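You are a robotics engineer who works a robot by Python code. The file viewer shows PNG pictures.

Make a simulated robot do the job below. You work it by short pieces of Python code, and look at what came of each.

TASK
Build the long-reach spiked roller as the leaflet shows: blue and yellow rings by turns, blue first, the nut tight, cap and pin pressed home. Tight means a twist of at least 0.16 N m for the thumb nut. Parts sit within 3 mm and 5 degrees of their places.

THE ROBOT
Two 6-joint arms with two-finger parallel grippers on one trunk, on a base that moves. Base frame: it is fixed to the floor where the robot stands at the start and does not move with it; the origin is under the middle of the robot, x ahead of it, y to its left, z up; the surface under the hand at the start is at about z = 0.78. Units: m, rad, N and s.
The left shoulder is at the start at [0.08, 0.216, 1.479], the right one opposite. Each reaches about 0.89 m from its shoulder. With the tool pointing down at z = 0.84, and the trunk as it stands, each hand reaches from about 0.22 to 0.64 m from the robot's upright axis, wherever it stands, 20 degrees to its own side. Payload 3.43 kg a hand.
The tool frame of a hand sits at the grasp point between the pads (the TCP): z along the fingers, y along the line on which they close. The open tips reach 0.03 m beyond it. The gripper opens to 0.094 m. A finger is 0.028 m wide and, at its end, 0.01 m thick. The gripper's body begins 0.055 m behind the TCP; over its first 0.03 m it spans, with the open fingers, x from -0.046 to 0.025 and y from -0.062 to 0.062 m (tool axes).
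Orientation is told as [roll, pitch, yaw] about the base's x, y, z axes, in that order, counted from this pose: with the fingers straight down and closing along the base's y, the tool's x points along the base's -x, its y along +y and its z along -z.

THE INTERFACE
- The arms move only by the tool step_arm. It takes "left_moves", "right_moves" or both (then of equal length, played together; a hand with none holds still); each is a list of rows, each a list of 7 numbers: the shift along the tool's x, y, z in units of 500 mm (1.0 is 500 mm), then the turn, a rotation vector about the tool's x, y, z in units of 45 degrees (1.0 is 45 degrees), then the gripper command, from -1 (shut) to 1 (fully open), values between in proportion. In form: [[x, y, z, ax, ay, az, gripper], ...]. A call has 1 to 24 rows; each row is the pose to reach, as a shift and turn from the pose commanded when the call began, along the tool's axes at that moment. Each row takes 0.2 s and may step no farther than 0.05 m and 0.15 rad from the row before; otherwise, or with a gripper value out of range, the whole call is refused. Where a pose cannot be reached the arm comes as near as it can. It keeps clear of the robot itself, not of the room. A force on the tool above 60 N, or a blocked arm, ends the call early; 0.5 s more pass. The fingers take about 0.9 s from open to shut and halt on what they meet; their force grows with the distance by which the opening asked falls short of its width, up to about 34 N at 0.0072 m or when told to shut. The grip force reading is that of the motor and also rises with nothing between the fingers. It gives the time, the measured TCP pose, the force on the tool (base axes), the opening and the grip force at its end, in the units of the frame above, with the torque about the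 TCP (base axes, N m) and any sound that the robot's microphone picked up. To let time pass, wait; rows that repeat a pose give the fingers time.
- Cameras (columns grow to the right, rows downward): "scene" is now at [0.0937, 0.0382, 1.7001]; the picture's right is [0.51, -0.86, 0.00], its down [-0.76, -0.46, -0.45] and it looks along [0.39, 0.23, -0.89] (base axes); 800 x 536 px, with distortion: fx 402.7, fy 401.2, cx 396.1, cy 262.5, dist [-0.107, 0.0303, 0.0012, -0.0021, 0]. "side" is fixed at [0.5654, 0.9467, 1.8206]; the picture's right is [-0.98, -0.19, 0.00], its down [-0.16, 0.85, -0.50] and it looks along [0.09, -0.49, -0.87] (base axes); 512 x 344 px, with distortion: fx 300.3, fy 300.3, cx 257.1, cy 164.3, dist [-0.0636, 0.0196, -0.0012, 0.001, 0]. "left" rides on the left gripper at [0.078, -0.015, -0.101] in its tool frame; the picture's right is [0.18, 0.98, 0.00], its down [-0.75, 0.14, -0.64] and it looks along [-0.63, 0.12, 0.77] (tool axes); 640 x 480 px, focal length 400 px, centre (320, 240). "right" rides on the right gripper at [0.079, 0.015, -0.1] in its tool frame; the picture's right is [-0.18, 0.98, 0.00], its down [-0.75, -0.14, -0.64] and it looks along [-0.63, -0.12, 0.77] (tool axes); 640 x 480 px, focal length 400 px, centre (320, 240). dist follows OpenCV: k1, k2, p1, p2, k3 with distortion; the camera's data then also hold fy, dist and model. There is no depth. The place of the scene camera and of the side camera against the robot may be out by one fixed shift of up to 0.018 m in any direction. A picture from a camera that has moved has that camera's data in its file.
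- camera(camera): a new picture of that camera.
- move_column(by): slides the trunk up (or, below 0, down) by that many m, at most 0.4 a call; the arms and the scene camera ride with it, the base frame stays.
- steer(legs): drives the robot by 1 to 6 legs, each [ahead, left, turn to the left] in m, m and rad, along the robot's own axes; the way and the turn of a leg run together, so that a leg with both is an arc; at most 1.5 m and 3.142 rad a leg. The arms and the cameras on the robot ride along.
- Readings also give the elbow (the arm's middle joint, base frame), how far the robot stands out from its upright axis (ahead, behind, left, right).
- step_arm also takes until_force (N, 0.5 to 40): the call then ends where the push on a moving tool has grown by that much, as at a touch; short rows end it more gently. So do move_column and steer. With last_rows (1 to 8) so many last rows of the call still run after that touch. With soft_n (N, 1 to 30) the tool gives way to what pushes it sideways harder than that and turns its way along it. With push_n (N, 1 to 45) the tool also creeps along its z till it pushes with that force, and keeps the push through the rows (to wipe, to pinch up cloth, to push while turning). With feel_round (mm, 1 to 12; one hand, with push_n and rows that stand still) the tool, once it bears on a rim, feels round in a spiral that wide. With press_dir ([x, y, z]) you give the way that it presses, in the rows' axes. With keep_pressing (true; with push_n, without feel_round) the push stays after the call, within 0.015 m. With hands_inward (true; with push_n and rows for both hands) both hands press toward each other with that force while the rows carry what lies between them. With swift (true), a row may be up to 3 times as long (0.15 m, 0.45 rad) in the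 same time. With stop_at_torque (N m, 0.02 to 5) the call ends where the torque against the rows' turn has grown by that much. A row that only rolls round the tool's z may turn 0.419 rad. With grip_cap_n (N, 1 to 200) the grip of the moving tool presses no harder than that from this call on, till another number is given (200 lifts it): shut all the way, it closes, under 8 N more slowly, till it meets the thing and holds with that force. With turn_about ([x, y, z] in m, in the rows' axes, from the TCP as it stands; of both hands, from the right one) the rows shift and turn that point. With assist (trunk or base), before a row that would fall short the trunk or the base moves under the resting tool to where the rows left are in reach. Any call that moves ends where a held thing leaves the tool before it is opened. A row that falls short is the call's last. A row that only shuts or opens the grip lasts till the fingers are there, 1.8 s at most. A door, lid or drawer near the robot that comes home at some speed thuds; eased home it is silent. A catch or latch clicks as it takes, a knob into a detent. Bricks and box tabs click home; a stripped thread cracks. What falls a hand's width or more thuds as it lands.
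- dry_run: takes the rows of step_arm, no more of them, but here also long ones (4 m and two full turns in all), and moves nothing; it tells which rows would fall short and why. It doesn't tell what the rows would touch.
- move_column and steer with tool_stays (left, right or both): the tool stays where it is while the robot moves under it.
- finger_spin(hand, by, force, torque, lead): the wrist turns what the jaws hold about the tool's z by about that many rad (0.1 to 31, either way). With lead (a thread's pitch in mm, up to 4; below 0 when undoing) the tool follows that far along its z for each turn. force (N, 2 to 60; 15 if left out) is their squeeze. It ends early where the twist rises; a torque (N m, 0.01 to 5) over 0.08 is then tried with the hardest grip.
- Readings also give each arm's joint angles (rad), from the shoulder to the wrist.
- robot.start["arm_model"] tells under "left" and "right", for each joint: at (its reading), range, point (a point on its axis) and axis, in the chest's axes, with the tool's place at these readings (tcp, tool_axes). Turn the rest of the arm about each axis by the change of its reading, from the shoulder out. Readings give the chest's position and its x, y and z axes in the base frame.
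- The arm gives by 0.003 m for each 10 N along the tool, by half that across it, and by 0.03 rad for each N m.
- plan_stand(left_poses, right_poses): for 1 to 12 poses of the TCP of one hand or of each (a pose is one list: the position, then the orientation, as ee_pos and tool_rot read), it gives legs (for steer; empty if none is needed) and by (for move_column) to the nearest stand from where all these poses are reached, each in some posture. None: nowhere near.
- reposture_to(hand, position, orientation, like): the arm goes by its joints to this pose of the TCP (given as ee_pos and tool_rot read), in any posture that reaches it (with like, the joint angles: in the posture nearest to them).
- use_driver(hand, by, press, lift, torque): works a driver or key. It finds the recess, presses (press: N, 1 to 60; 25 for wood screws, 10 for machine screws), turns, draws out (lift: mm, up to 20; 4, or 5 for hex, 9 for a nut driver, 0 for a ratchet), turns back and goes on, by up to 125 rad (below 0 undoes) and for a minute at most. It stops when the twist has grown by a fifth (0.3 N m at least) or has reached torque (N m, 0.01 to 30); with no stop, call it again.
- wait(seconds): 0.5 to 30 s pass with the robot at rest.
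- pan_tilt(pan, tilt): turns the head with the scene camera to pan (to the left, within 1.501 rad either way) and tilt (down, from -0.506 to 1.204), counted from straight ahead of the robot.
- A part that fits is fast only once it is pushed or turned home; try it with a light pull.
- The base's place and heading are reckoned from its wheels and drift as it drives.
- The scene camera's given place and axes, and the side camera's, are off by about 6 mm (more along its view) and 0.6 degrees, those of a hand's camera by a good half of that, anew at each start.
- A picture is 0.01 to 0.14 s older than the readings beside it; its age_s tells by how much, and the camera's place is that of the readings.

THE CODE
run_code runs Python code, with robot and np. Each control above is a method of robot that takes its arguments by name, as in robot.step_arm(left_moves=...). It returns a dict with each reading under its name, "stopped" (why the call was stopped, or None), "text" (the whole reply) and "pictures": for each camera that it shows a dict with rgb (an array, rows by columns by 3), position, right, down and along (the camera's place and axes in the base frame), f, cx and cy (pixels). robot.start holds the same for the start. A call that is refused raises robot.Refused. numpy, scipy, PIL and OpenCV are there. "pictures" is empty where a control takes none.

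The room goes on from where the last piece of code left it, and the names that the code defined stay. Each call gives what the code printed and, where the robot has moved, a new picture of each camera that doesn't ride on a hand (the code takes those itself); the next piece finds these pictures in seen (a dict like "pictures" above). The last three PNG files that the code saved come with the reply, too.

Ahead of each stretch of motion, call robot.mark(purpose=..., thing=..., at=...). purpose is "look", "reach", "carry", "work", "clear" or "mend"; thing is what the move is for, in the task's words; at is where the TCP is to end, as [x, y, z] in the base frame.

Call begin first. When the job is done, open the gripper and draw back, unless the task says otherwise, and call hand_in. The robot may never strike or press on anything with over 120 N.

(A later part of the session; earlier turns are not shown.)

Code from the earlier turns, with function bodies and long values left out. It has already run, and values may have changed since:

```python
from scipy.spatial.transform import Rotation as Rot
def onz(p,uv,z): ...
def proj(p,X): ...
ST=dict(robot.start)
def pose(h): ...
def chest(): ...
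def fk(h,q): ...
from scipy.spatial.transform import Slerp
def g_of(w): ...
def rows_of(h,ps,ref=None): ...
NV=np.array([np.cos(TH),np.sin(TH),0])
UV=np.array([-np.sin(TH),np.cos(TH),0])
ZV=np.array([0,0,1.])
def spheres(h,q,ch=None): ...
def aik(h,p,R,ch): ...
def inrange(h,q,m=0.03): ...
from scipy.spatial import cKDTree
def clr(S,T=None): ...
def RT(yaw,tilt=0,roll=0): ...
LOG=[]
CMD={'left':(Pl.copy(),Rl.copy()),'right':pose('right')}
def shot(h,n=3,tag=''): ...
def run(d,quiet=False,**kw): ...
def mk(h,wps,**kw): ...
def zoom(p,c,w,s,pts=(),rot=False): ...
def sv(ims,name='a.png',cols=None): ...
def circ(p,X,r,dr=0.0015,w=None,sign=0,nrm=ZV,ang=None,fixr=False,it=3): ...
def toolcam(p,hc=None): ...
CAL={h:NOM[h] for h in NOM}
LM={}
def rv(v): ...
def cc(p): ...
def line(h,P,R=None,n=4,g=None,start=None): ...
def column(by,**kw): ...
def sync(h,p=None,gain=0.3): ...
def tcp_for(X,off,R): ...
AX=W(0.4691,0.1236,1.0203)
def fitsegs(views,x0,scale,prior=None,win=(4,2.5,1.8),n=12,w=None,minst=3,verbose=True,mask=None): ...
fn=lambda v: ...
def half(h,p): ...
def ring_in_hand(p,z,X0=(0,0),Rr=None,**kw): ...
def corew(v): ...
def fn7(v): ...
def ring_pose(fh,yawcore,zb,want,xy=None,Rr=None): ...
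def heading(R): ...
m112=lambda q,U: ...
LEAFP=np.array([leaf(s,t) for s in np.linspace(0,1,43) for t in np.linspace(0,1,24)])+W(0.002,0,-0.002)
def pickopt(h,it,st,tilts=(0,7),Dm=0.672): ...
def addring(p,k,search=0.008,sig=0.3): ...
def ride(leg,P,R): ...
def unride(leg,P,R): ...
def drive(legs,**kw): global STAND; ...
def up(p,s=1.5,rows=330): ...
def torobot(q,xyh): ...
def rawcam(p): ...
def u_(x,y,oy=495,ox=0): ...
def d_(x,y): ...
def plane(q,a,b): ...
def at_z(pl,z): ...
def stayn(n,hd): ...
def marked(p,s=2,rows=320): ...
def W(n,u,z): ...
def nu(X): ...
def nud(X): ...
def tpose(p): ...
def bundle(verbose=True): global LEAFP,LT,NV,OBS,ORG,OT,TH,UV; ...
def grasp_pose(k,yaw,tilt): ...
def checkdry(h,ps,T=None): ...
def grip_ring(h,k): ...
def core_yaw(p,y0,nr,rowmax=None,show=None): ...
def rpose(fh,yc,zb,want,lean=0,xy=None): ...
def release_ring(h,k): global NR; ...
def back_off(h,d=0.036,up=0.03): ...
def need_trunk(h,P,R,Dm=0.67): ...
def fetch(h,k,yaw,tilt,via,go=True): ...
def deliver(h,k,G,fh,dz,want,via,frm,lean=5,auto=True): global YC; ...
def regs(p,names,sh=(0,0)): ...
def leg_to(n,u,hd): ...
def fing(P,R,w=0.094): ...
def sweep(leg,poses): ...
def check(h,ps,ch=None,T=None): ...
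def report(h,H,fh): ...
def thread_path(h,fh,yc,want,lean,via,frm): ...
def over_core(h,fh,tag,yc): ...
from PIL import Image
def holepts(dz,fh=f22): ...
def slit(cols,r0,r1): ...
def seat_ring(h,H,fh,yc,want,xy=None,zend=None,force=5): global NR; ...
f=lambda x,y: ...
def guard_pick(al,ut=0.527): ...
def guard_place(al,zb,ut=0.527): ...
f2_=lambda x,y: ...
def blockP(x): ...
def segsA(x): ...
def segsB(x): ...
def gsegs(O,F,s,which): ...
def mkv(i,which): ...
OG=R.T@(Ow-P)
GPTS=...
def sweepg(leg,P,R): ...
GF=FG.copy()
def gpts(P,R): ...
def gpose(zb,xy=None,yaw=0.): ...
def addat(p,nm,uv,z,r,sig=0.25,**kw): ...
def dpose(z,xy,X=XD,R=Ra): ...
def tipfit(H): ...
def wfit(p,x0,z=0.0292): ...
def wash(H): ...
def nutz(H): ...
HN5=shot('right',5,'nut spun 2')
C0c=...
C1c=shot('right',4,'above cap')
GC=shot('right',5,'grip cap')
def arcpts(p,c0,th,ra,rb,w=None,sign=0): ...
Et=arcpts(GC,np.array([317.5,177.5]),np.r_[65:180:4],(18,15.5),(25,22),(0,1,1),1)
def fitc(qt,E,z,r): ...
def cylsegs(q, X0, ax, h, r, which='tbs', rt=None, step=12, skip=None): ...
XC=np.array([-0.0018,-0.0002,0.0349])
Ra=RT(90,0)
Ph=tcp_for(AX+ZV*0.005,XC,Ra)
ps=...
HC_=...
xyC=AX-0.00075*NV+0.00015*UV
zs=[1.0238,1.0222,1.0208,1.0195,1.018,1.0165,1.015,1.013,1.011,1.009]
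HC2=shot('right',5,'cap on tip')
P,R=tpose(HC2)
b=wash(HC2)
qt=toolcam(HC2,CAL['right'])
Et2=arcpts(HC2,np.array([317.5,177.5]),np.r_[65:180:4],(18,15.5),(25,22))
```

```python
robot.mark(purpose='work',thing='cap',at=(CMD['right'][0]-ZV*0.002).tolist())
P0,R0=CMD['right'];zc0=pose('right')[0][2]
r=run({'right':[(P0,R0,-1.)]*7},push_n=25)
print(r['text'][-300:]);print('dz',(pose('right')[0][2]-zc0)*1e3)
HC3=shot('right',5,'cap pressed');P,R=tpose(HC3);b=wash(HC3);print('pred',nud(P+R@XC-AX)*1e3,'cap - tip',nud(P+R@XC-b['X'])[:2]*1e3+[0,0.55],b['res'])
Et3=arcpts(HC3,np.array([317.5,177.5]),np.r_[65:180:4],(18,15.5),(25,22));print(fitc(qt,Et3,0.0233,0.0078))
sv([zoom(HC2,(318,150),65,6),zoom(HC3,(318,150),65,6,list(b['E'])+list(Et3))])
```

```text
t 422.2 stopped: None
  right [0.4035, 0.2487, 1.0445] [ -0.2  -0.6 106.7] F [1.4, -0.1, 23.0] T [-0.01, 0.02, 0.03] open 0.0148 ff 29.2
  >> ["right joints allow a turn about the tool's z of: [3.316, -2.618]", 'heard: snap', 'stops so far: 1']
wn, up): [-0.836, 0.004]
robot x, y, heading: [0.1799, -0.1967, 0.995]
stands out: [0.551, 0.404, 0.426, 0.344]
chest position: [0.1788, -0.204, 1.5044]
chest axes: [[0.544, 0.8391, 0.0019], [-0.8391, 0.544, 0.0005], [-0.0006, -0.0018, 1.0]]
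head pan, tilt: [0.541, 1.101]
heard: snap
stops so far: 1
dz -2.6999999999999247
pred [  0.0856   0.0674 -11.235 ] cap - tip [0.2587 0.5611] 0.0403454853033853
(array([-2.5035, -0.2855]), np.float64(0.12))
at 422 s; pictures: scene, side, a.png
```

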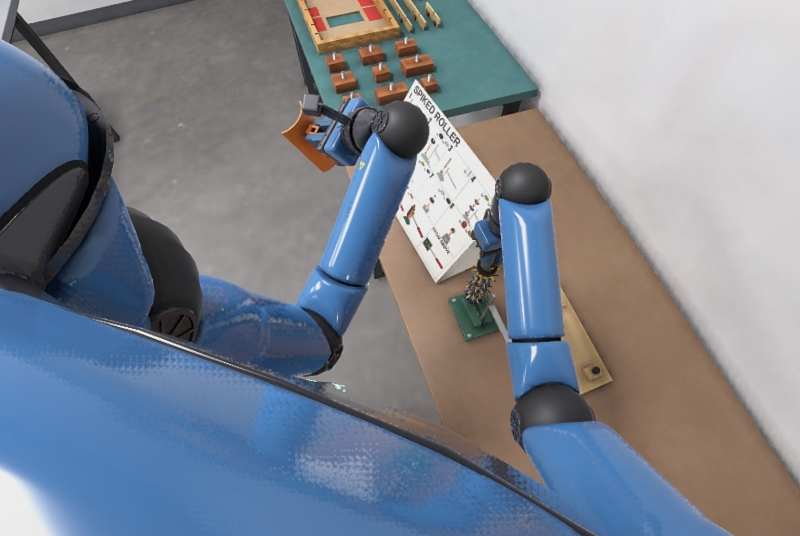

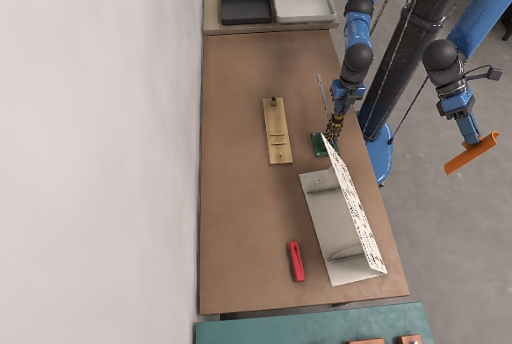

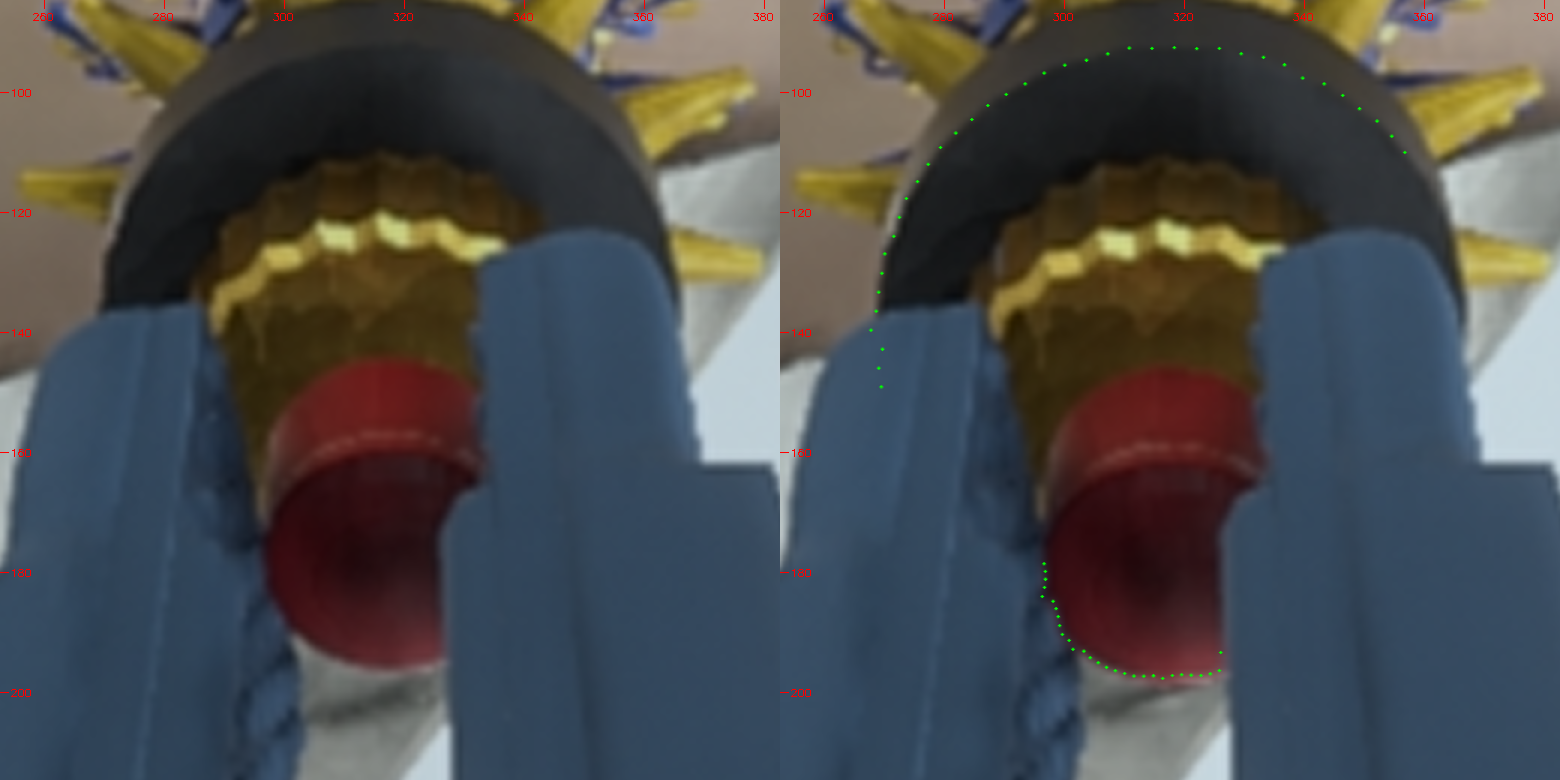

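```python
P0,R0=CMD['right']
r=run({'right':[(P0+ZV*0.003,R0,-1.),(P0+ZV*0.005,R0,-1.)]})
Fz=ST['right_wrist_force'][2]
if Fz>-2.5:
    P0,R0=CMD['right'];up=0.0003*max(Fz,0)+0.0025
    r=run({'right':[(P0+ZV*up*s,R0,-1.) for s in(0.25,0.5,0.75,1)]},until_force=float(max(Fz,0)+3))
HC4=shot('right',5,'cap pulled');P,R=tpose(HC4);print('pred',nud(P+R@XC-AX)*1e3)
sv([zoom(HC3,(318,150),65,6),zoom(HC4,(318,150),65,6)])
```

```text
t 422.9 stopped: None
  right [0.4036, 0.2488, 1.0444] [ -0.1  -0.6 106.7] F [0.9, 0.6, 13.2] T [0.06, -0.01, 0.01] open 0.0148 ff 29.9
  >> ["right joints allow a turn about the tool's z of: [3.316, -2.618]", 'stops so far: 1']
t 424.0 stopped: None
  right [0.4036, 0.2488, 1.0445] [  0.1  -0.2 106.7] F [-0.6, 3.5, 0.3] T [0.1, -0.01, 0.01] open 0.0147 ff 29.5
  >> ["right joints allow a turn about the tool's z of: [3.316, -2.618]", 'stops so far: 1']
pred [  0.2003   0.5595 -11.0384]
at 424 s; pictures: scene, side, a.png
```

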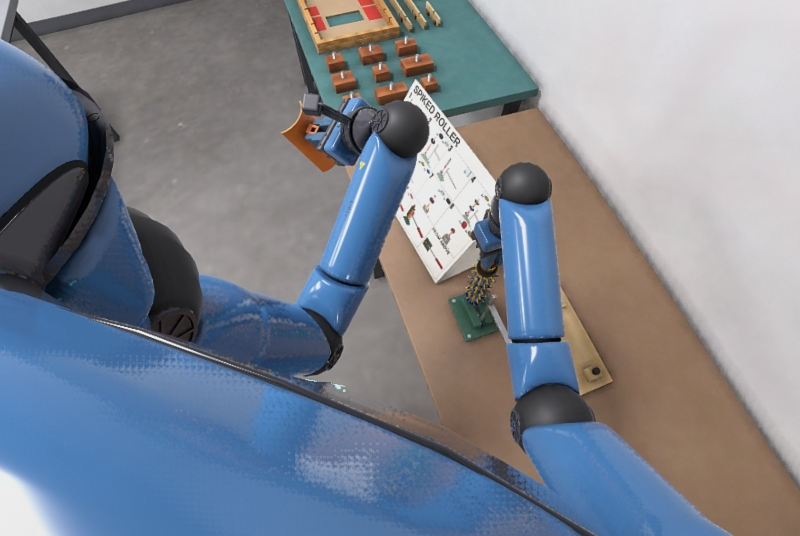

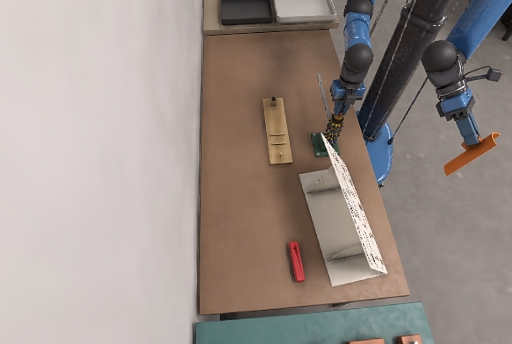

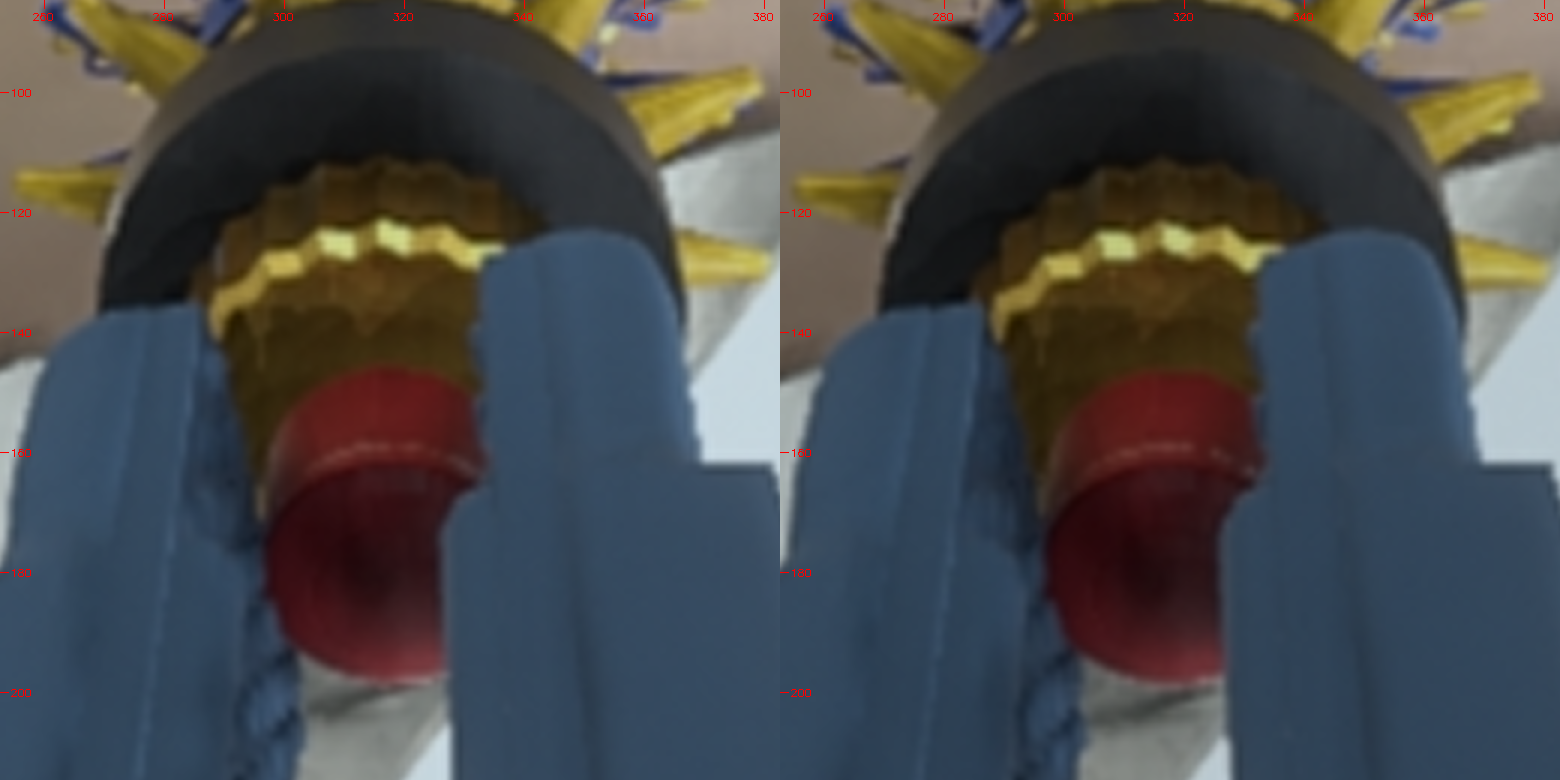

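```python
P0,R0=CMD['right']
r=run({'right':[(P0+ZV*0.0011,R0,-1.),(P0+ZV*0.0022,R0,-1.)]})
HC5=shot('right',5,'cap pulled');P,R=tpose(HC5);print('pred',nud(P+R@XC-AX)*1e3)
sv([zoom(HC4,(318,150),65,6),zoom(HC5,(318,150),65,6)])
```

```text
t 424.5 stopped: None
  right [0.4037, 0.2488, 1.0445] [ -0.1  -0.1 106.7] F [-0.7, 3.0, -3.9] T [0.1, -0.1, 0.03] open 0.0147 ff 29.3
  >> ["right joints allow a turn about the tool's z of: [3.316, -2.618]", 'stops so far: 1']
pred [  0.1515   0.0163 -10.5845]
at 425 s; pictures: scene, side, a.png
```

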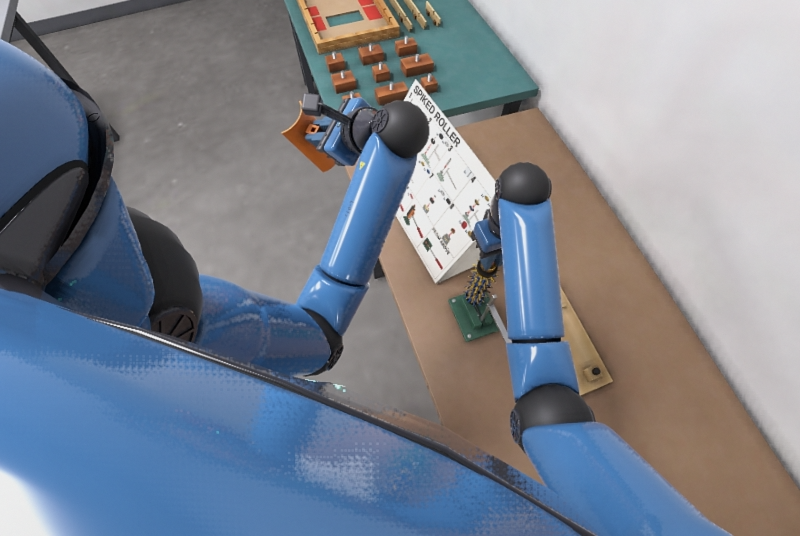

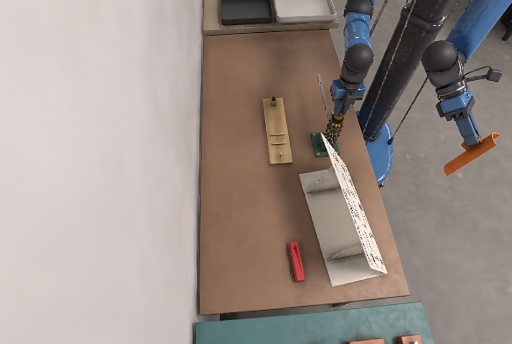

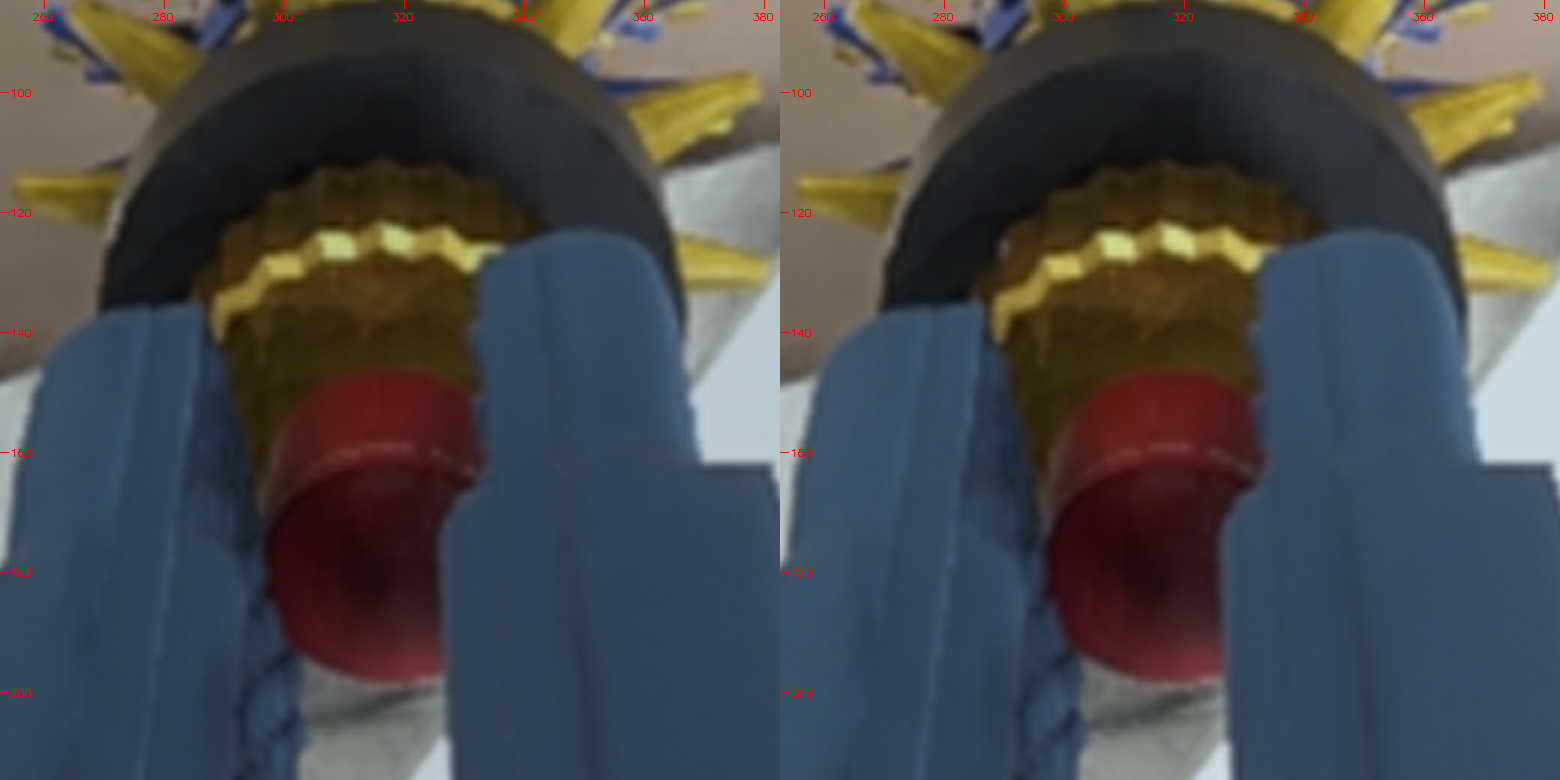

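```python
sync('right',HC5,gain=1.0);CMD['right']=(CMD['right'][0]+ZV*0.002,CMD['right'][1])
Lq_=shot('left',3,'left before guard');sync('left',Lq_,gain=1.0)
ROLL=np.array([np.r_[AX[:2],z]+rr*(np.cos(t)*NV+np.sin(t)*UV) for z in np.arange(0.83,1.024,0.004) for rr in ([0.0305] if z<0.98 else [0.021] if z<0.993 else [0.015] if z<1.007 else [0.008]) for t in np.arange(0,6.28,0.15)])
POSTP=np.array([np.r_[LM['post'][:2],z]+a*NV+b*UV for z in np.arange(0.83,0.9546,0.003) for a in(-.004,0,.004) for b in(-.004,0,.004)])
BAR=np.array([W(0.4696+(0.0718-u)*0.012+a,u,0.9122) for u in np.arange(-0.17,0.076,0.004) for a in(-0.007,0,0.007)])
TR=cKDTree(np.r_[ROLL,POSTP,BAR,LEAFP])
GP2=np.array([[rr*np.sin(t),b,rr*np.cos(t)-0.052] for rr in(0.0364,0.039) for t in np.radians(np.linspace(-60,60,17)) for b in np.linspace(-0.0763,0.068,30)])
gp2=lambda P,R:P+(OG+GP2@GF.T)@R.T
YF=0.6
Pe,Re=gpose(1.04,yaw=YF);P0,R0=CMD['left'];sl=Slerp([0,1],Rot.from_matrix(np.array([R0,Re])))
psL=mk('left',[(W(0.29,0.20,1.17),sl(0.45).as_matrix(),None),(W(0.385,0.04,1.105),sl(0.9).as_matrix(),None),(Pe-UV*0.03-NV*0.012+ZV*0.004,Re,None),(Pe,Re,None)],blend=0.025)
P0,R0=CMD['right']
psR=mk('right',[(P0+ZV*0.03,R0,None),(W(0.52,0.03,1.07),RT(75,2),g_of(0.05)),(W(0.60,-0.18,1.04),RT(40,5),None),(W(0.60,-0.40,1.01),RT(5,6),None)],blend=0.015,ds=0.046)
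psR=[(p[0],p[1],max(p[2],g_of(0.034))) for p in psR]
lead=4;L_=[(*CMD['left'],-1.)]*lead+psL;R_=psR+[psR[-1]]*(len(L_)-len(psR));print(len(psL),len(psR))
ch=chest();out=[]
for (Pl,Rl,_),(Pr,Rr_,_) in zip(L_,R_):
    ql=aik('left',Pl,Rl,ch);qr=aik('right',Pr,Rr_,ch);Sl=spheres('left',ql,ch);Sr=spheres('right',qr,ch);Sl2=np.r_[Sl,np.c_[gpts(Pl,Rl),np.zeros(len(GPTS))]]
    d=(np.linalg.norm(Sl2[:,None,:3]-Sr[None,:,:3],axis=2)-Sl2[:,None,3]-Sr[None,:,3]).min()
    out.append([d,TR.query(gp2(Pl,Rl))[0].min(),clr(Sl,TR),ql[5],qr[5],inrange('left',ql),inrange('right',qr)])
print(np.round(out,3))
```

```text
14 15
[[ 0.108  0.262  0.272 -1.804 -1.946  1.     1.   ]
 [ 0.139  0.262  0.272 -1.804 -1.988  1.     0.   ]
 [ 0.179  0.262  0.272 -1.804 -2.006  1.     0.   ]
 [ 0.218  0.262  0.272 -1.804 -2.014  1.     0.   ]
 [ 0.236  0.255  0.268 -1.807 -2.011  1.     0.   ]
 [ 0.239  0.241  0.243 -1.819 -1.999  1.     0.   ]
 [ 0.242  0.228  0.221 -1.839 -1.981  1.     0.   ]
 [ 0.246  0.215  0.2   -1.868 -1.957  1.     1.   ]
 [ 0.243  0.185  0.177 -1.902 -1.931  1.     1.   ]
 [ 0.231  0.151  0.156 -1.937 -1.908  1.     1.   ]
 [ 0.216  0.117  0.141 -1.969 -1.882  1.     1.   ]
 [ 0.195  0.084  0.136 -1.995 -1.855  0.     1.   ]
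 [ 0.165  0.054  0.14  -2.015 -1.831  0.     1.   ]
 [ 0.136  0.031  0.151 -2.022 -1.815  0.     1.   ]
 [ 0.126  0.013  0.158 -1.997 -1.807  0.     1.   ]
 [ 0.128  0.012  0.158 -1.948 -1.807  1.     1.   ]
 [ 0.139  0.01   0.15  -1.895 -1.807  1.     1.   ]
 [ 0.15   0.006  0.136 -1.861 -1.807  1.     1.   ]]
at 425 s; pictures: none, as the robot has not moved
```

```python
def jvia(h,P0,R0,P1,R1,ss,ch=None):
    ch=ch or chest();q0=aik(h,P0,R0,ch);q1=aik(h,P1,R1,ch);o=[]
    t0,Ra0,_,_=fk(h,q0);t1,Ra1,_,_=fk(h,q1);e0=P0-(ch[0]+ch[1]@t0);e1=P1-(ch[0]+ch[1]@t1)
    for s in ss:
        t,R,_,_=fk(h,q0+(q1-q0)*s);o.append((ch[0]+ch[1]@t+e0*(1-s)+e1*s,ch[1]@R,None))
    return o
Pm=Pe-UV*0.055-NV*0.035+ZV*0.006
v=jvia('left',*CMD['left'],Pm,Re,(0.25,0.5,0.75));print([nu(x[0]).round(3).tolist() for x in v])
v=[(P-NV*0.02*k-UV*0.03*k,R,g) for (P,R,g),k in zip(v,(0.5,1,1))]
psL=mk('left',v+[(Pm,Re,None),(Pe-UV*0.03,Re,None),(Pe,Re,None)],blend=0.02)
P0,R0=CMD['right']
psR=mk('right',[(P0+ZV*0.024,RT(90,1),None),(W(0.52,0.04,1.06),RT(75,6),g_of(0.05)),(W(0.60,-0.18,1.03),RT(40,7),None),(W(0.60,-0.40,1.01),RT(5,6),None)],blend=0.012,ds=0.046)
psR=[(p[0],p[1],max(p[2],g_of(0.036))) for p in psR];print([nu(p[0]).round(3).tolist() for p in psR[:3]])
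lead=2;L_=[(*CMD['left'],-1.)]*lead+psL;R_=psR+[psR[-1]]*(len(L_)-len(psR));print(len(psL),len(psR))
def both(L_,R_,gp=None,ch=None):
    ch=ch or chest();out=[]
    for (Pl,Rl,_),(Pr,Rr_,_) in zip(L_,R_):
        ql=aik('left',Pl,Rl,ch);qr=aik('right',Pr,Rr_,ch);Sl=spheres('left',ql,ch);Sr=spheres('right',qr,ch);Sl2=np.r_[Sl,np.c_[gpts(Pl,Rl),np.zeros(len(GPTS))]] if gp else Sl
        d=(np.linalg.norm(Sl2[:,None,:3]-Sr[None,:,:3],axis=2)-Sl2[:,None,3]-Sr[None,:,3]).min()
        out.append([d,TR.query(gp(Pl,Rl))[0].min() if gp else 0,clr(Sl,TR),ql[5],qr[5],inrange('left',ql),inrange('right',qr)])
    return np.round(out,3)
print(both(L_,R_,gp2))
print(robot.dry_run(left_moves=rows_of('left',L_,CMD['left']),right_moves=rows_of('right',R_,CMD['right']))['text'])
```

```text
[[0.322, 0.293, 1.173], [0.391, 0.204, 1.139], [0.429, 0.1, 1.109]]
[[0.471, 0.118, 1.068], [0.491, 0.086, 1.066], [0.512, 0.052, 1.062]]
14 15
[[ 0.112  0.262  0.272 -1.804 -1.932  1.     1.   ]
 [ 0.149  0.262  0.272 -1.804 -1.937  1.     1.   ]
 [ 0.167  0.245  0.263 -1.818 -1.924  1.     1.   ]
 [ 0.167  0.216  0.234 -1.843 -1.921  1.     1.   ]
 [ 0.166  0.187  0.203 -1.869 -1.921  1.     1.   ]
 [ 0.165  0.164  0.177 -1.895 -1.914  1.     1.   ]
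 [ 0.164  0.146  0.153 -1.925 -1.9    1.     1.   ]
 [ 0.163  0.113  0.129 -1.955 -1.882  1.     1.   ]
 [ 0.161  0.077  0.115 -1.982 -1.863  0.     1.   ]
 [ 0.151  0.044  0.113 -2.005 -1.851  0.     1.   ]
 [ 0.138  0.016  0.124 -2.026 -1.838  0.     1.   ]
 [ 0.121  0.008  0.147 -2.026 -1.825  0.     1.   ]
 [ 0.1    0.022  0.162 -2.012 -1.815  0.     1.   ]
 [ 0.112  0.018  0.152 -1.955 -1.809  1.     1.   ]
 [ 0.139  0.011  0.149 -1.891 -1.807  1.     1.   ]
 [ 0.15   0.006  0.136 -1.861 -1.807  1.     1.   ]]
left hand would fall short: row 11, 12, 13, 14 (row 11: joint 5 at its end (1 is at the shoulder); short by 0.011 m and 0.017 rad; no clear posture reaches the last pose from here; it does with the base -0.1 m ahead and 0.0 to the left and the trunk moved by -0.3; with assist the robot looks for a place from which the rows are in reach)
right hand would fall short: row 14, 15, 16 (row 14: the arm would meet the robot's body; short by 0.028 m and 0.07 rad; the last pose is in reach with the trunk moved by -0.05 m; with assist the robot looks for a place from which the rows are in reach)
at 425 s; pictures: scene, side
```

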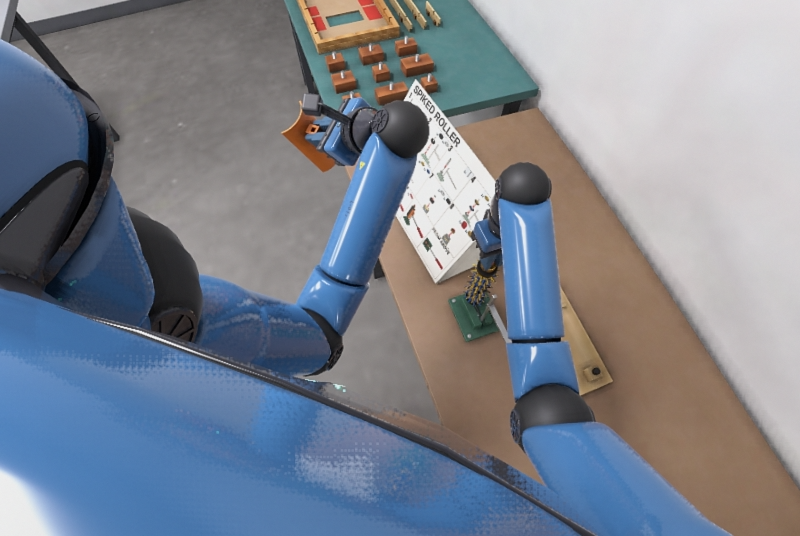

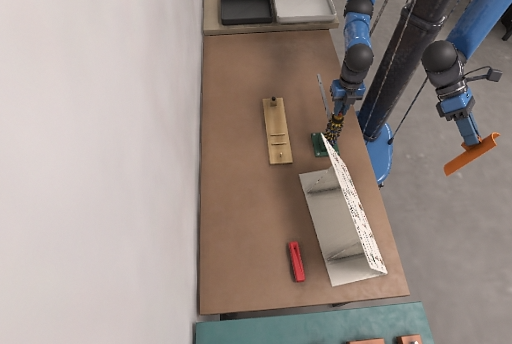

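```python
def gax(dn,du,zb,yaw):
    c=LM['post']+rv(ZV*np.radians(YF))@UV*0.052+dn*NV+du*UV
    return gpose(zb,c-rv(ZV*np.radians(yaw))@UV*0.052,yaw)
ch=chest();rng=np.random.default_rng(1);res=[]
sl=Slerp([0,1],Rot.from_matrix(np.array([CMD['left'][1],Re])))
for it in range(400):
    A=(rng.uniform(-0.14,-0.07),rng.uniform(-0.01,0.10),rng.uniform(1.05,1.13),rng.uniform(-15,12))
    B=(rng.uniform(-0.06,-0.02),rng.uniform(-0.045,-0.015),rng.uniform(1.04,1.075),rng.uniform(-20,0))
    Cc=(rng.uniform(-0.012,0),rng.uniform(-0.02,-0.008),1.042,rng.uniform(-6,0.6))
    ps=mk('left',[(*gax(*A),None),(*gax(*B),None),(*gax(*Cc),None),(Pe,Re,None)],blend=0.015,n=28)
    qs=[aik('left',P,R,ch) for P,R,g in ps]
    if any(q is None for q in qs): continue
    j6=min(q[5] for q in qs)
    if j6<-1.965: continue
    d=np.array([TR.query(gp2(P,R)[::3])[0].min() for P,R,g in ps]);far=np.array([np.linalg.norm(P-Pe) for P,R,g in ps])
    res.append(((d-np.clip(0.005+far*0.2,0,0.03)).min(),j6,len(mk('left',[(*gax(*A),None),(*gax(*B),None),(*gax(*Cc),None),(Pe,Re,None)])),A,B,Cc))
res.sort(key=lambda x:-x[0])
for x in res[:8]: print(np.round(x[:3],4),np.round(x[3],3),np.round(x[4],3),np.round(x[5],3))
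```

```text
[ 0.0007 -1.8745 14.    ] [-0.104  0.092  1.097 -0.582] [ -0.058  -0.038   1.065 -11.222] [-0.001 -0.013  1.042 -4.258]
[ 0.0007 -1.9367 14.    ] [-0.131  0.014  1.095 -4.53 ] [-0.028 -0.027  1.07  -5.353] [-0.005 -0.017  1.042 -0.834]
[ 0.0007 -1.8677 14.    ] [ -0.092   0.007   1.081 -14.464] [ -0.057  -0.039   1.055 -10.735] [-0.001 -0.016  1.042 -5.858]
[ 0.0007 -1.8767 15.    ] [ -0.122   0.072   1.079 -12.646] [ -0.045  -0.035   1.065 -13.598] [-0.004 -0.014  1.042 -0.141]
[ 0.0007 -1.9271 14.    ] [-0.119  0.059  1.078  6.891] [ -0.055  -0.031   1.069 -10.91 ] [-0.005 -0.019  1.042 -4.118]
[ 0.0007 -1.946  14.    ] [-0.124  0.012  1.088 -5.759] [-0.022 -0.028  1.072 -1.507] [-0.001 -0.014  1.042 -2.15 ]
[ 0.0007 -1.9223 16.    ] [-0.126  0.098  1.094 -9.989] [-0.056 -0.043  1.062 -7.428] [-0.003 -0.012  1.042 -2.572]
[ 0.0007 -1.8682 15.    ] [ -0.116   0.003   1.069 -13.435] [ -0.021  -0.038   1.054 -15.068] [-0.004 -0.013  1.042 -0.947]
at 425 s; pictures: none, as the robot has not moved
```

```python
psL=mk('left',[(*gax(-0.125,0.03,1.085,-4),None),(*gax(-0.045,-0.034,1.062,-9),None),(*gax(-0.003,-0.016,1.043,-2),None),(Pe,Re,None)],blend=0.015)
psL=psL[:-1]+line('left',Pe,Re,2,-1.,start=psL[-2][:2])
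P0,R0=CMD['right']
psR=mk('right',[(P0+ZV*0.024,RT(90,1),None),(W(0.52,0.04,1.06),RT(75,6),g_of(0.05)),(W(0.62,-0.17,1.03),RT(40,7),None),(W(0.68,-0.36,1.02),RT(10,6),None)],blend=0.012,ds=0.046)
psR=[(p[0],p[1],max(p[2],g_of(0.036))) for p in psR]
lead=2;L_=[(*CMD['left'],-1.)]*lead+psL;R_=psR+[psR[-1]]*(len(L_)-len(psR));print(len(psL),len(psR))
o=both(L_,R_,gp2);print(o)
print(both([(*gpose(0.9122,yaw=YF),0)],R_[-1:],gp2))
t=robot.dry_run(left_moves=rows_of('left',L_,CMD['left']),right_moves=rows_of('right',R_,CMD['right']))['text'];print(t)
if 'short' not in t and o[:,0].min()>0.06 and o[:-3,1].min()>0.008:
    robot.mark(purpose='clear',thing='cap',at=psR[-1][0].tolist())
    r=run({'right':[(CMD['right'][0]-ZV*0.002,CMD['right'][1],g_of(0.036))]},quiet=True);KC=shot('right',4,'cap released')
    robot.mark(purpose='carry',thing='guard',at=gpose(0.9122,yaw=YF)[0].tolist())
    r=run({'left':L_,'right':R_});G1=shot('left',5,'guard high')
    sv([zoom(KC,(318,150),65,6)],'b.png');Image.fromarray(G1['rgb']).resize((1280,960),Image.LANCZOS).save('a.png')
```

```text
15 14
[[ 0.112  0.262  0.272 -1.804 -1.933  1.     1.   ]
 [ 0.151  0.262  0.272 -1.804 -1.936  1.     1.   ]
 [ 0.173  0.253  0.269 -1.793 -1.922  1.     1.   ]
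 [ 0.179  0.238  0.241 -1.78  -1.92   1.     1.   ]
 [ 0.187  0.224  0.219 -1.776 -1.917  1.     1.   ]
 [ 0.196  0.209  0.193 -1.782 -1.907  1.     1.   ]
 [ 0.201  0.181  0.17  -1.798 -1.893  1.     1.   ]
 [ 0.2    0.147  0.154 -1.822 -1.875  1.     1.   ]
 [ 0.193  0.114  0.148 -1.848 -1.862  1.     1.   ]
 [ 0.164  0.085  0.152 -1.872 -1.86   1.     1.   ]
 [ 0.135  0.058  0.16  -1.889 -1.857  1.     1.   ]
 [ 0.112  0.033  0.166 -1.893 -1.854  1.     1.   ]
 [ 0.092  0.027  0.175 -1.885 -1.85   1.     1.   ]
 [ 0.104  0.016  0.162 -1.875 -1.848  1.     1.   ]
 [ 0.126  0.01   0.149 -1.865 -1.848  1.     1.   ]
 [ 0.132  0.008  0.142 -1.863 -1.848  1.     1.   ]
 [ 0.139  0.006  0.136 -1.861 -1.848  1.     1.   ]]
[[ 0.16   0.006  0.021 -1.662 -1.848  1.     1.   ]]
left hand would fall short: row 12, 13, 14, 15, 16, 17 (row 12: the arm would meet the robot's body; short by 0.005 m and 0.0 rad; no clear posture reaches the last pose from here; it does with the base -0.1 m ahead and 0.0 to the left and the trunk moved by -0.3; with assist the robot looks for a place from which the rows are in reach)
at 425 s; pictures: scene, side
```

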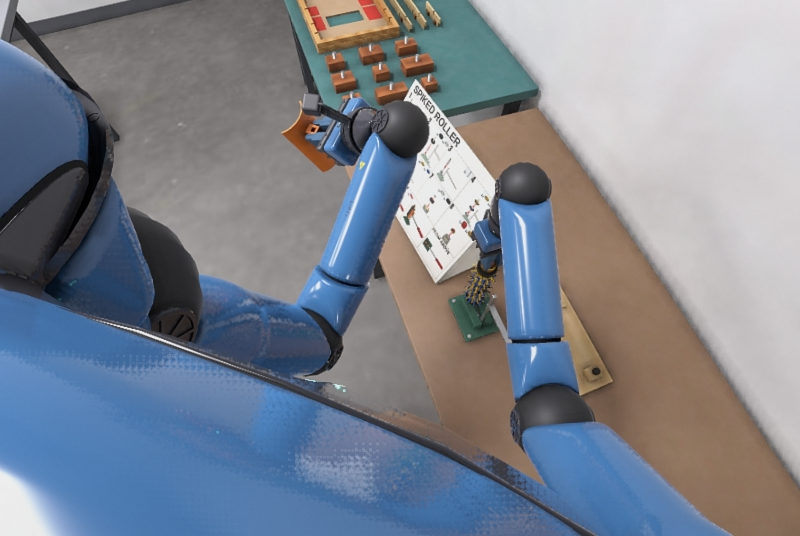

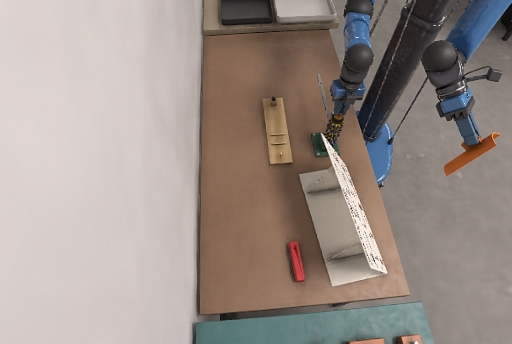

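```python
c,C=chest();M=np.diag([1,-1,1.])
def mir(P,R): return c+C@M@C.T@(P-c),C@M@C.T@R@M
def dry(h,ps): return robot.dry_run(**{h+'_moves':rows_of(h,ps,CMD[h])})['text']
for zb in (1.04,0.9122):
    P,R=mir(*gpose(zb,yaw=YF));print(aik('right',P,R,(c,C)).round(2),nu(P))
    print(dry('right',line('right',P,R,8,0.)))
# left arm alone with the same shoulder angles but the tool pointing down
for j1 in (-0.5,-0.7,-0.85,-0.97,-1.1):
    t,R,_,_=fk('left',np.array([j1,0.25,0,1.0,0,-1.25,-0.8]));P=c+C@t;R=C@R
    Sl=spheres('left',aik('left',P,R,(c,C)));Sr=spheres('right',aik('right',*CMD['right'],(c,C)))
    print(j1,nu(P).round(2),round((np.linalg.norm(Sl[:,None,:3]-Sr[None,:,:3],axis=2)-Sl[:,None,3]-Sr[None,:,3]).min(),3),dry('left',line('left',P,R,8,-1.))[:200])
Sr=spheres('right',aik('right',*CMD['right'],(c,C)))
print([round(float((np.linalg.norm(Sl[:,None,:3]-Sr[None,:,:3],axis=2)-Sl[:,None,3]-Sr[None,:,3]).min()),3) for Sl in [spheres('left',aik('left',P,R,(c,C))) for P,R,g in L_]])
```

```text
[-0.96  0.24  0.    1.45 -1.17 -1.86 -1.57] [0.4697 0.0494 1.0772]
right hand would fall short: row 3, 4, 5 (row 3: joint 5 at its end (1 is at the shoulder); short by 0.005 m and 0.052 rad; another posture of the arm reaches the last pose; with assist the robot looks for a place from which the rows are in reach)
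[-0.96  0.33  0.    0.9  -1.09 -1.66 -1.15] [0.4697 0.0493 0.9494]
every row is in reach
-0.5 [0.45 0.06 0.82] 0.045 left hand would fall short: row 5, 6, 7, 8 (row 5: the arm would meet the other arm; short by 0.068 m and 0.14 rad; another posture of the arm reaches the last pose; with assist the robot looks for a 
-0.7 [ 0.46 -0.03  0.82] 0.06 left hand would fall short: row 4, 5, 6, 7, 8 (row 4: the arm would meet the other arm; short by 0.037 m and 0.07 rad; another posture of the arm reaches the last pose; with assist the robot looks for
-0.85 [ 0.46 -0.09  0.82] 0.043 left hand would fall short: row 4, 5, 6, 7, 8 (row 4: the arm would meet the other arm; short by 0.056 m and 0.087 rad; another posture of the arm reaches the last pose; with assist the robot looks fo
-0.97 [ 0.45 -0.14  0.82] 0.033 left hand would fall short: row 4, 5, 6, 7, 8 (row 4: the arm would meet the other arm; short by 0.06 m and 0.105 rad; another posture of the arm reaches the last pose; with assist the robot looks for
-1.1 [ 0.43 -0.19  0.82] 0.037 left hand would fall short: row 4, 5, 6, 7, 8 (row 4: the arm would meet the other arm; short by 0.052 m and 0.087 rad; no clear posture reaches the last pose from here; it does with the base -0.071 m
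[0.114, 0.114, 0.097, 0.077, 0.062, 0.049, 0.036, 0.025, 0.011, -0.001, -0.018, -0.05, -0.077, -0.068, -0.071, -0.065, -0.06]
at 425 s; pictures: scene, side
```

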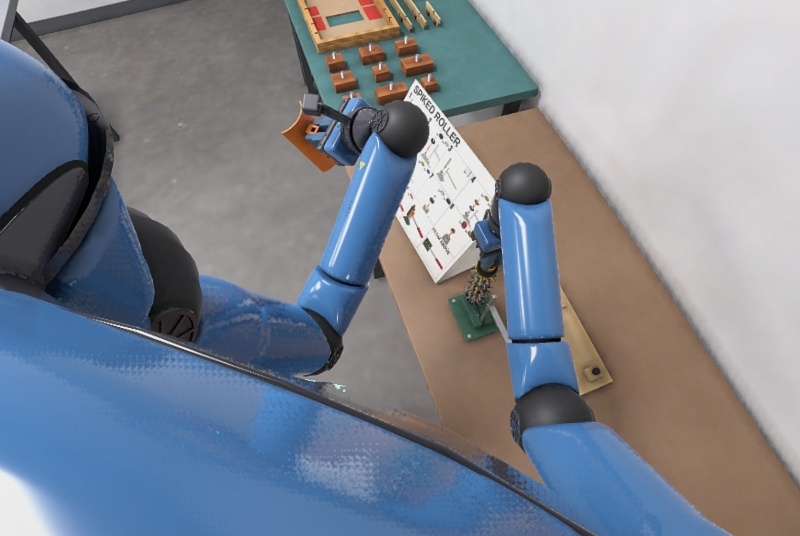

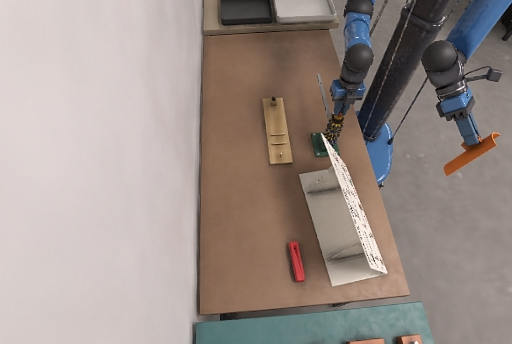

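```python
assert checkdry('right',psR)
robot.mark(purpose='clear',thing='cap',at=psR[-1][0].tolist())
r=run({'right':[(CMD['right'][0]-ZV*0.002,CMD['right'][1],g_of(0.036))]},quiet=True);KC=shot('right',4,'cap released')
r=run({'right':psR})
sv([zoom(KC,(318,150),65,6)],'b.png')
print(dry('left',psL));print(dry('left',psL+line('left',*gpose(0.9122,yaw=YF),5,-1.,start=psL[-1][:2])))
```

```text
rows 14 leaflet clearance 0.102 at 0 max dq 0.13 q_end [ 0.72 -0.03  0.    1.98  0.02 -1.85 -0.19]
t 428.6 stopped: None
  right [0.7463, -0.153, 1.022] [-0.3 -6.  27. ] F [-0.2, -0.3, -0.1] T [-0.02, -0.03, -0.01] open 0.0497 ff 0.1
  >> ["right joints allow a turn about the tool's z of: [3.142, -2.793]", 'stops so far: 1']
left hand would fall short: row 10, 11, 12, 13, 14, 15 (row 10: the arm would meet the robot's body; short by 0.005 m and 0.0 rad; another posture of the arm reaches the last pose; with assist the robot looks for a place from which the rows are in reach)
left hand would fall short: row 10, 11, 12, 13, 14, 15, 16, 17, 18, 19, 20 (row 10: the arm would meet the robot's body; short by 0.005 m and 0.0 rad; another posture of the arm reaches the last pose; with assist the robot looks for a place from which the rows are in reach)
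at 429 s; pictures: scene, side, b.png
```

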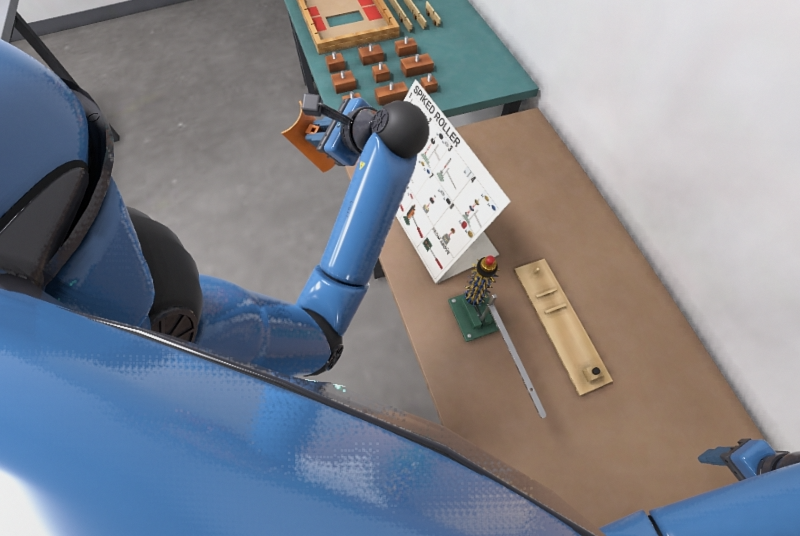

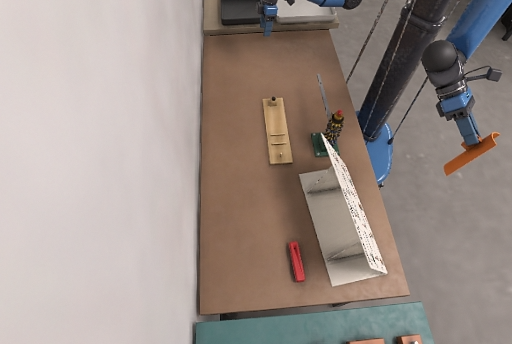

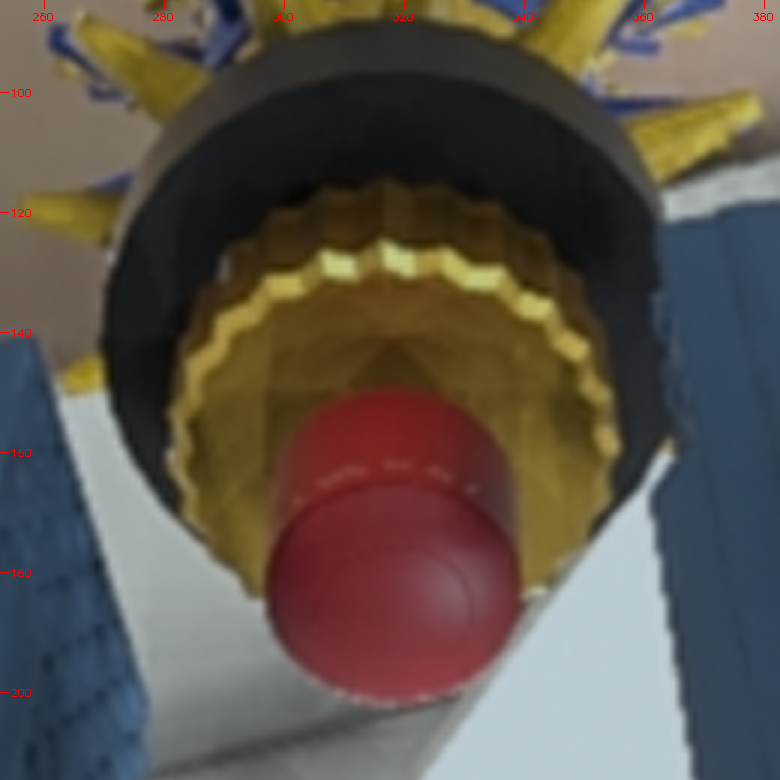

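```python
ch=chest();c,C=ch
print(np.array([aik('left',P,R,ch) for P,R,g in psL])[:,[0,1,3,4,5,6]].round(2))
q0=aik('left',*CMD['left'],ch)
def qpose(q): t,R,_,_=fk('left',q);return c+C@t,C@R
for j1 in (-0.6,-0.75,-0.85,-0.96):
    o=[]
    for j2 in (0.0,0.06,0.12,0.18,0.24,0.30,0.36):
        qa_=np.array([j1*0.7,0.5,0,1.2,-1.1,-1.8,-1.6]);qb_=np.array([j1,0.5,0,1.2,-1.15,-1.8,-1.57]);qc_=np.array([j1,j2,0,1.45+(0.24-j2)*1.3,-1.17,-1.86,-1.57])
        ps=[(*qpose(a+(b-a)*s),-1.) for a,b in((q0,qa_),(qa_,qb_),(qb_,qc_)) for s in (0.25,0.5,0.75,1)]
        t=dry('left',ps);o.append('ok' if t.startswith('every') else t[t.find('(row'):][:45])
    print(j1,o)
```

```text
[[-0.03  0.1   2.14 -1.01 -1.79 -1.86]
 [-0.14  0.03  2.17 -1.05 -1.78 -1.86]
 [-0.26 -0.04  2.19 -1.09 -1.78 -1.85]
 [-0.39 -0.1   2.2  -1.12 -1.78 -1.83]
 [-0.52 -0.14  2.19 -1.16 -1.8  -1.82]
 [-0.65 -0.16  2.16 -1.18 -1.82 -1.8 ]
 [-0.78 -0.17  2.13 -1.2  -1.85 -1.8 ]
 [-0.91 -0.17  2.08 -1.22 -1.87 -1.79]
 [-1.   -0.13  2.02 -1.22 -1.89 -1.78]
 [-1.05 -0.06  1.91 -1.21 -1.89 -1.75]
 [-1.09  0.02  1.8  -1.2  -1.88 -1.71]
 [-1.05  0.12  1.64 -1.19 -1.87 -1.65]
 [-0.99  0.21  1.5  -1.17 -1.86 -1.6 ]
 [-0.97  0.22  1.48 -1.17 -1.86 -1.58]
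 [-0.96  0.24  1.45 -1.17 -1.86 -1.57]]
-0.6 ['ok', 'ok', 'ok', 'ok', 'ok', 'ok', 'ok']
-0.75 ['ok', 'ok', 'ok', 'ok', 'ok', 'ok', 'ok']
-0.85 ['ok', 'ok', 'ok', 'ok', 'ok', 'ok', 'ok']
-0.96 ['ok', 'ok', 'ok', 'ok', 'ok', 'ok', 'ok']
at 429 s; pictures: scene, side
```

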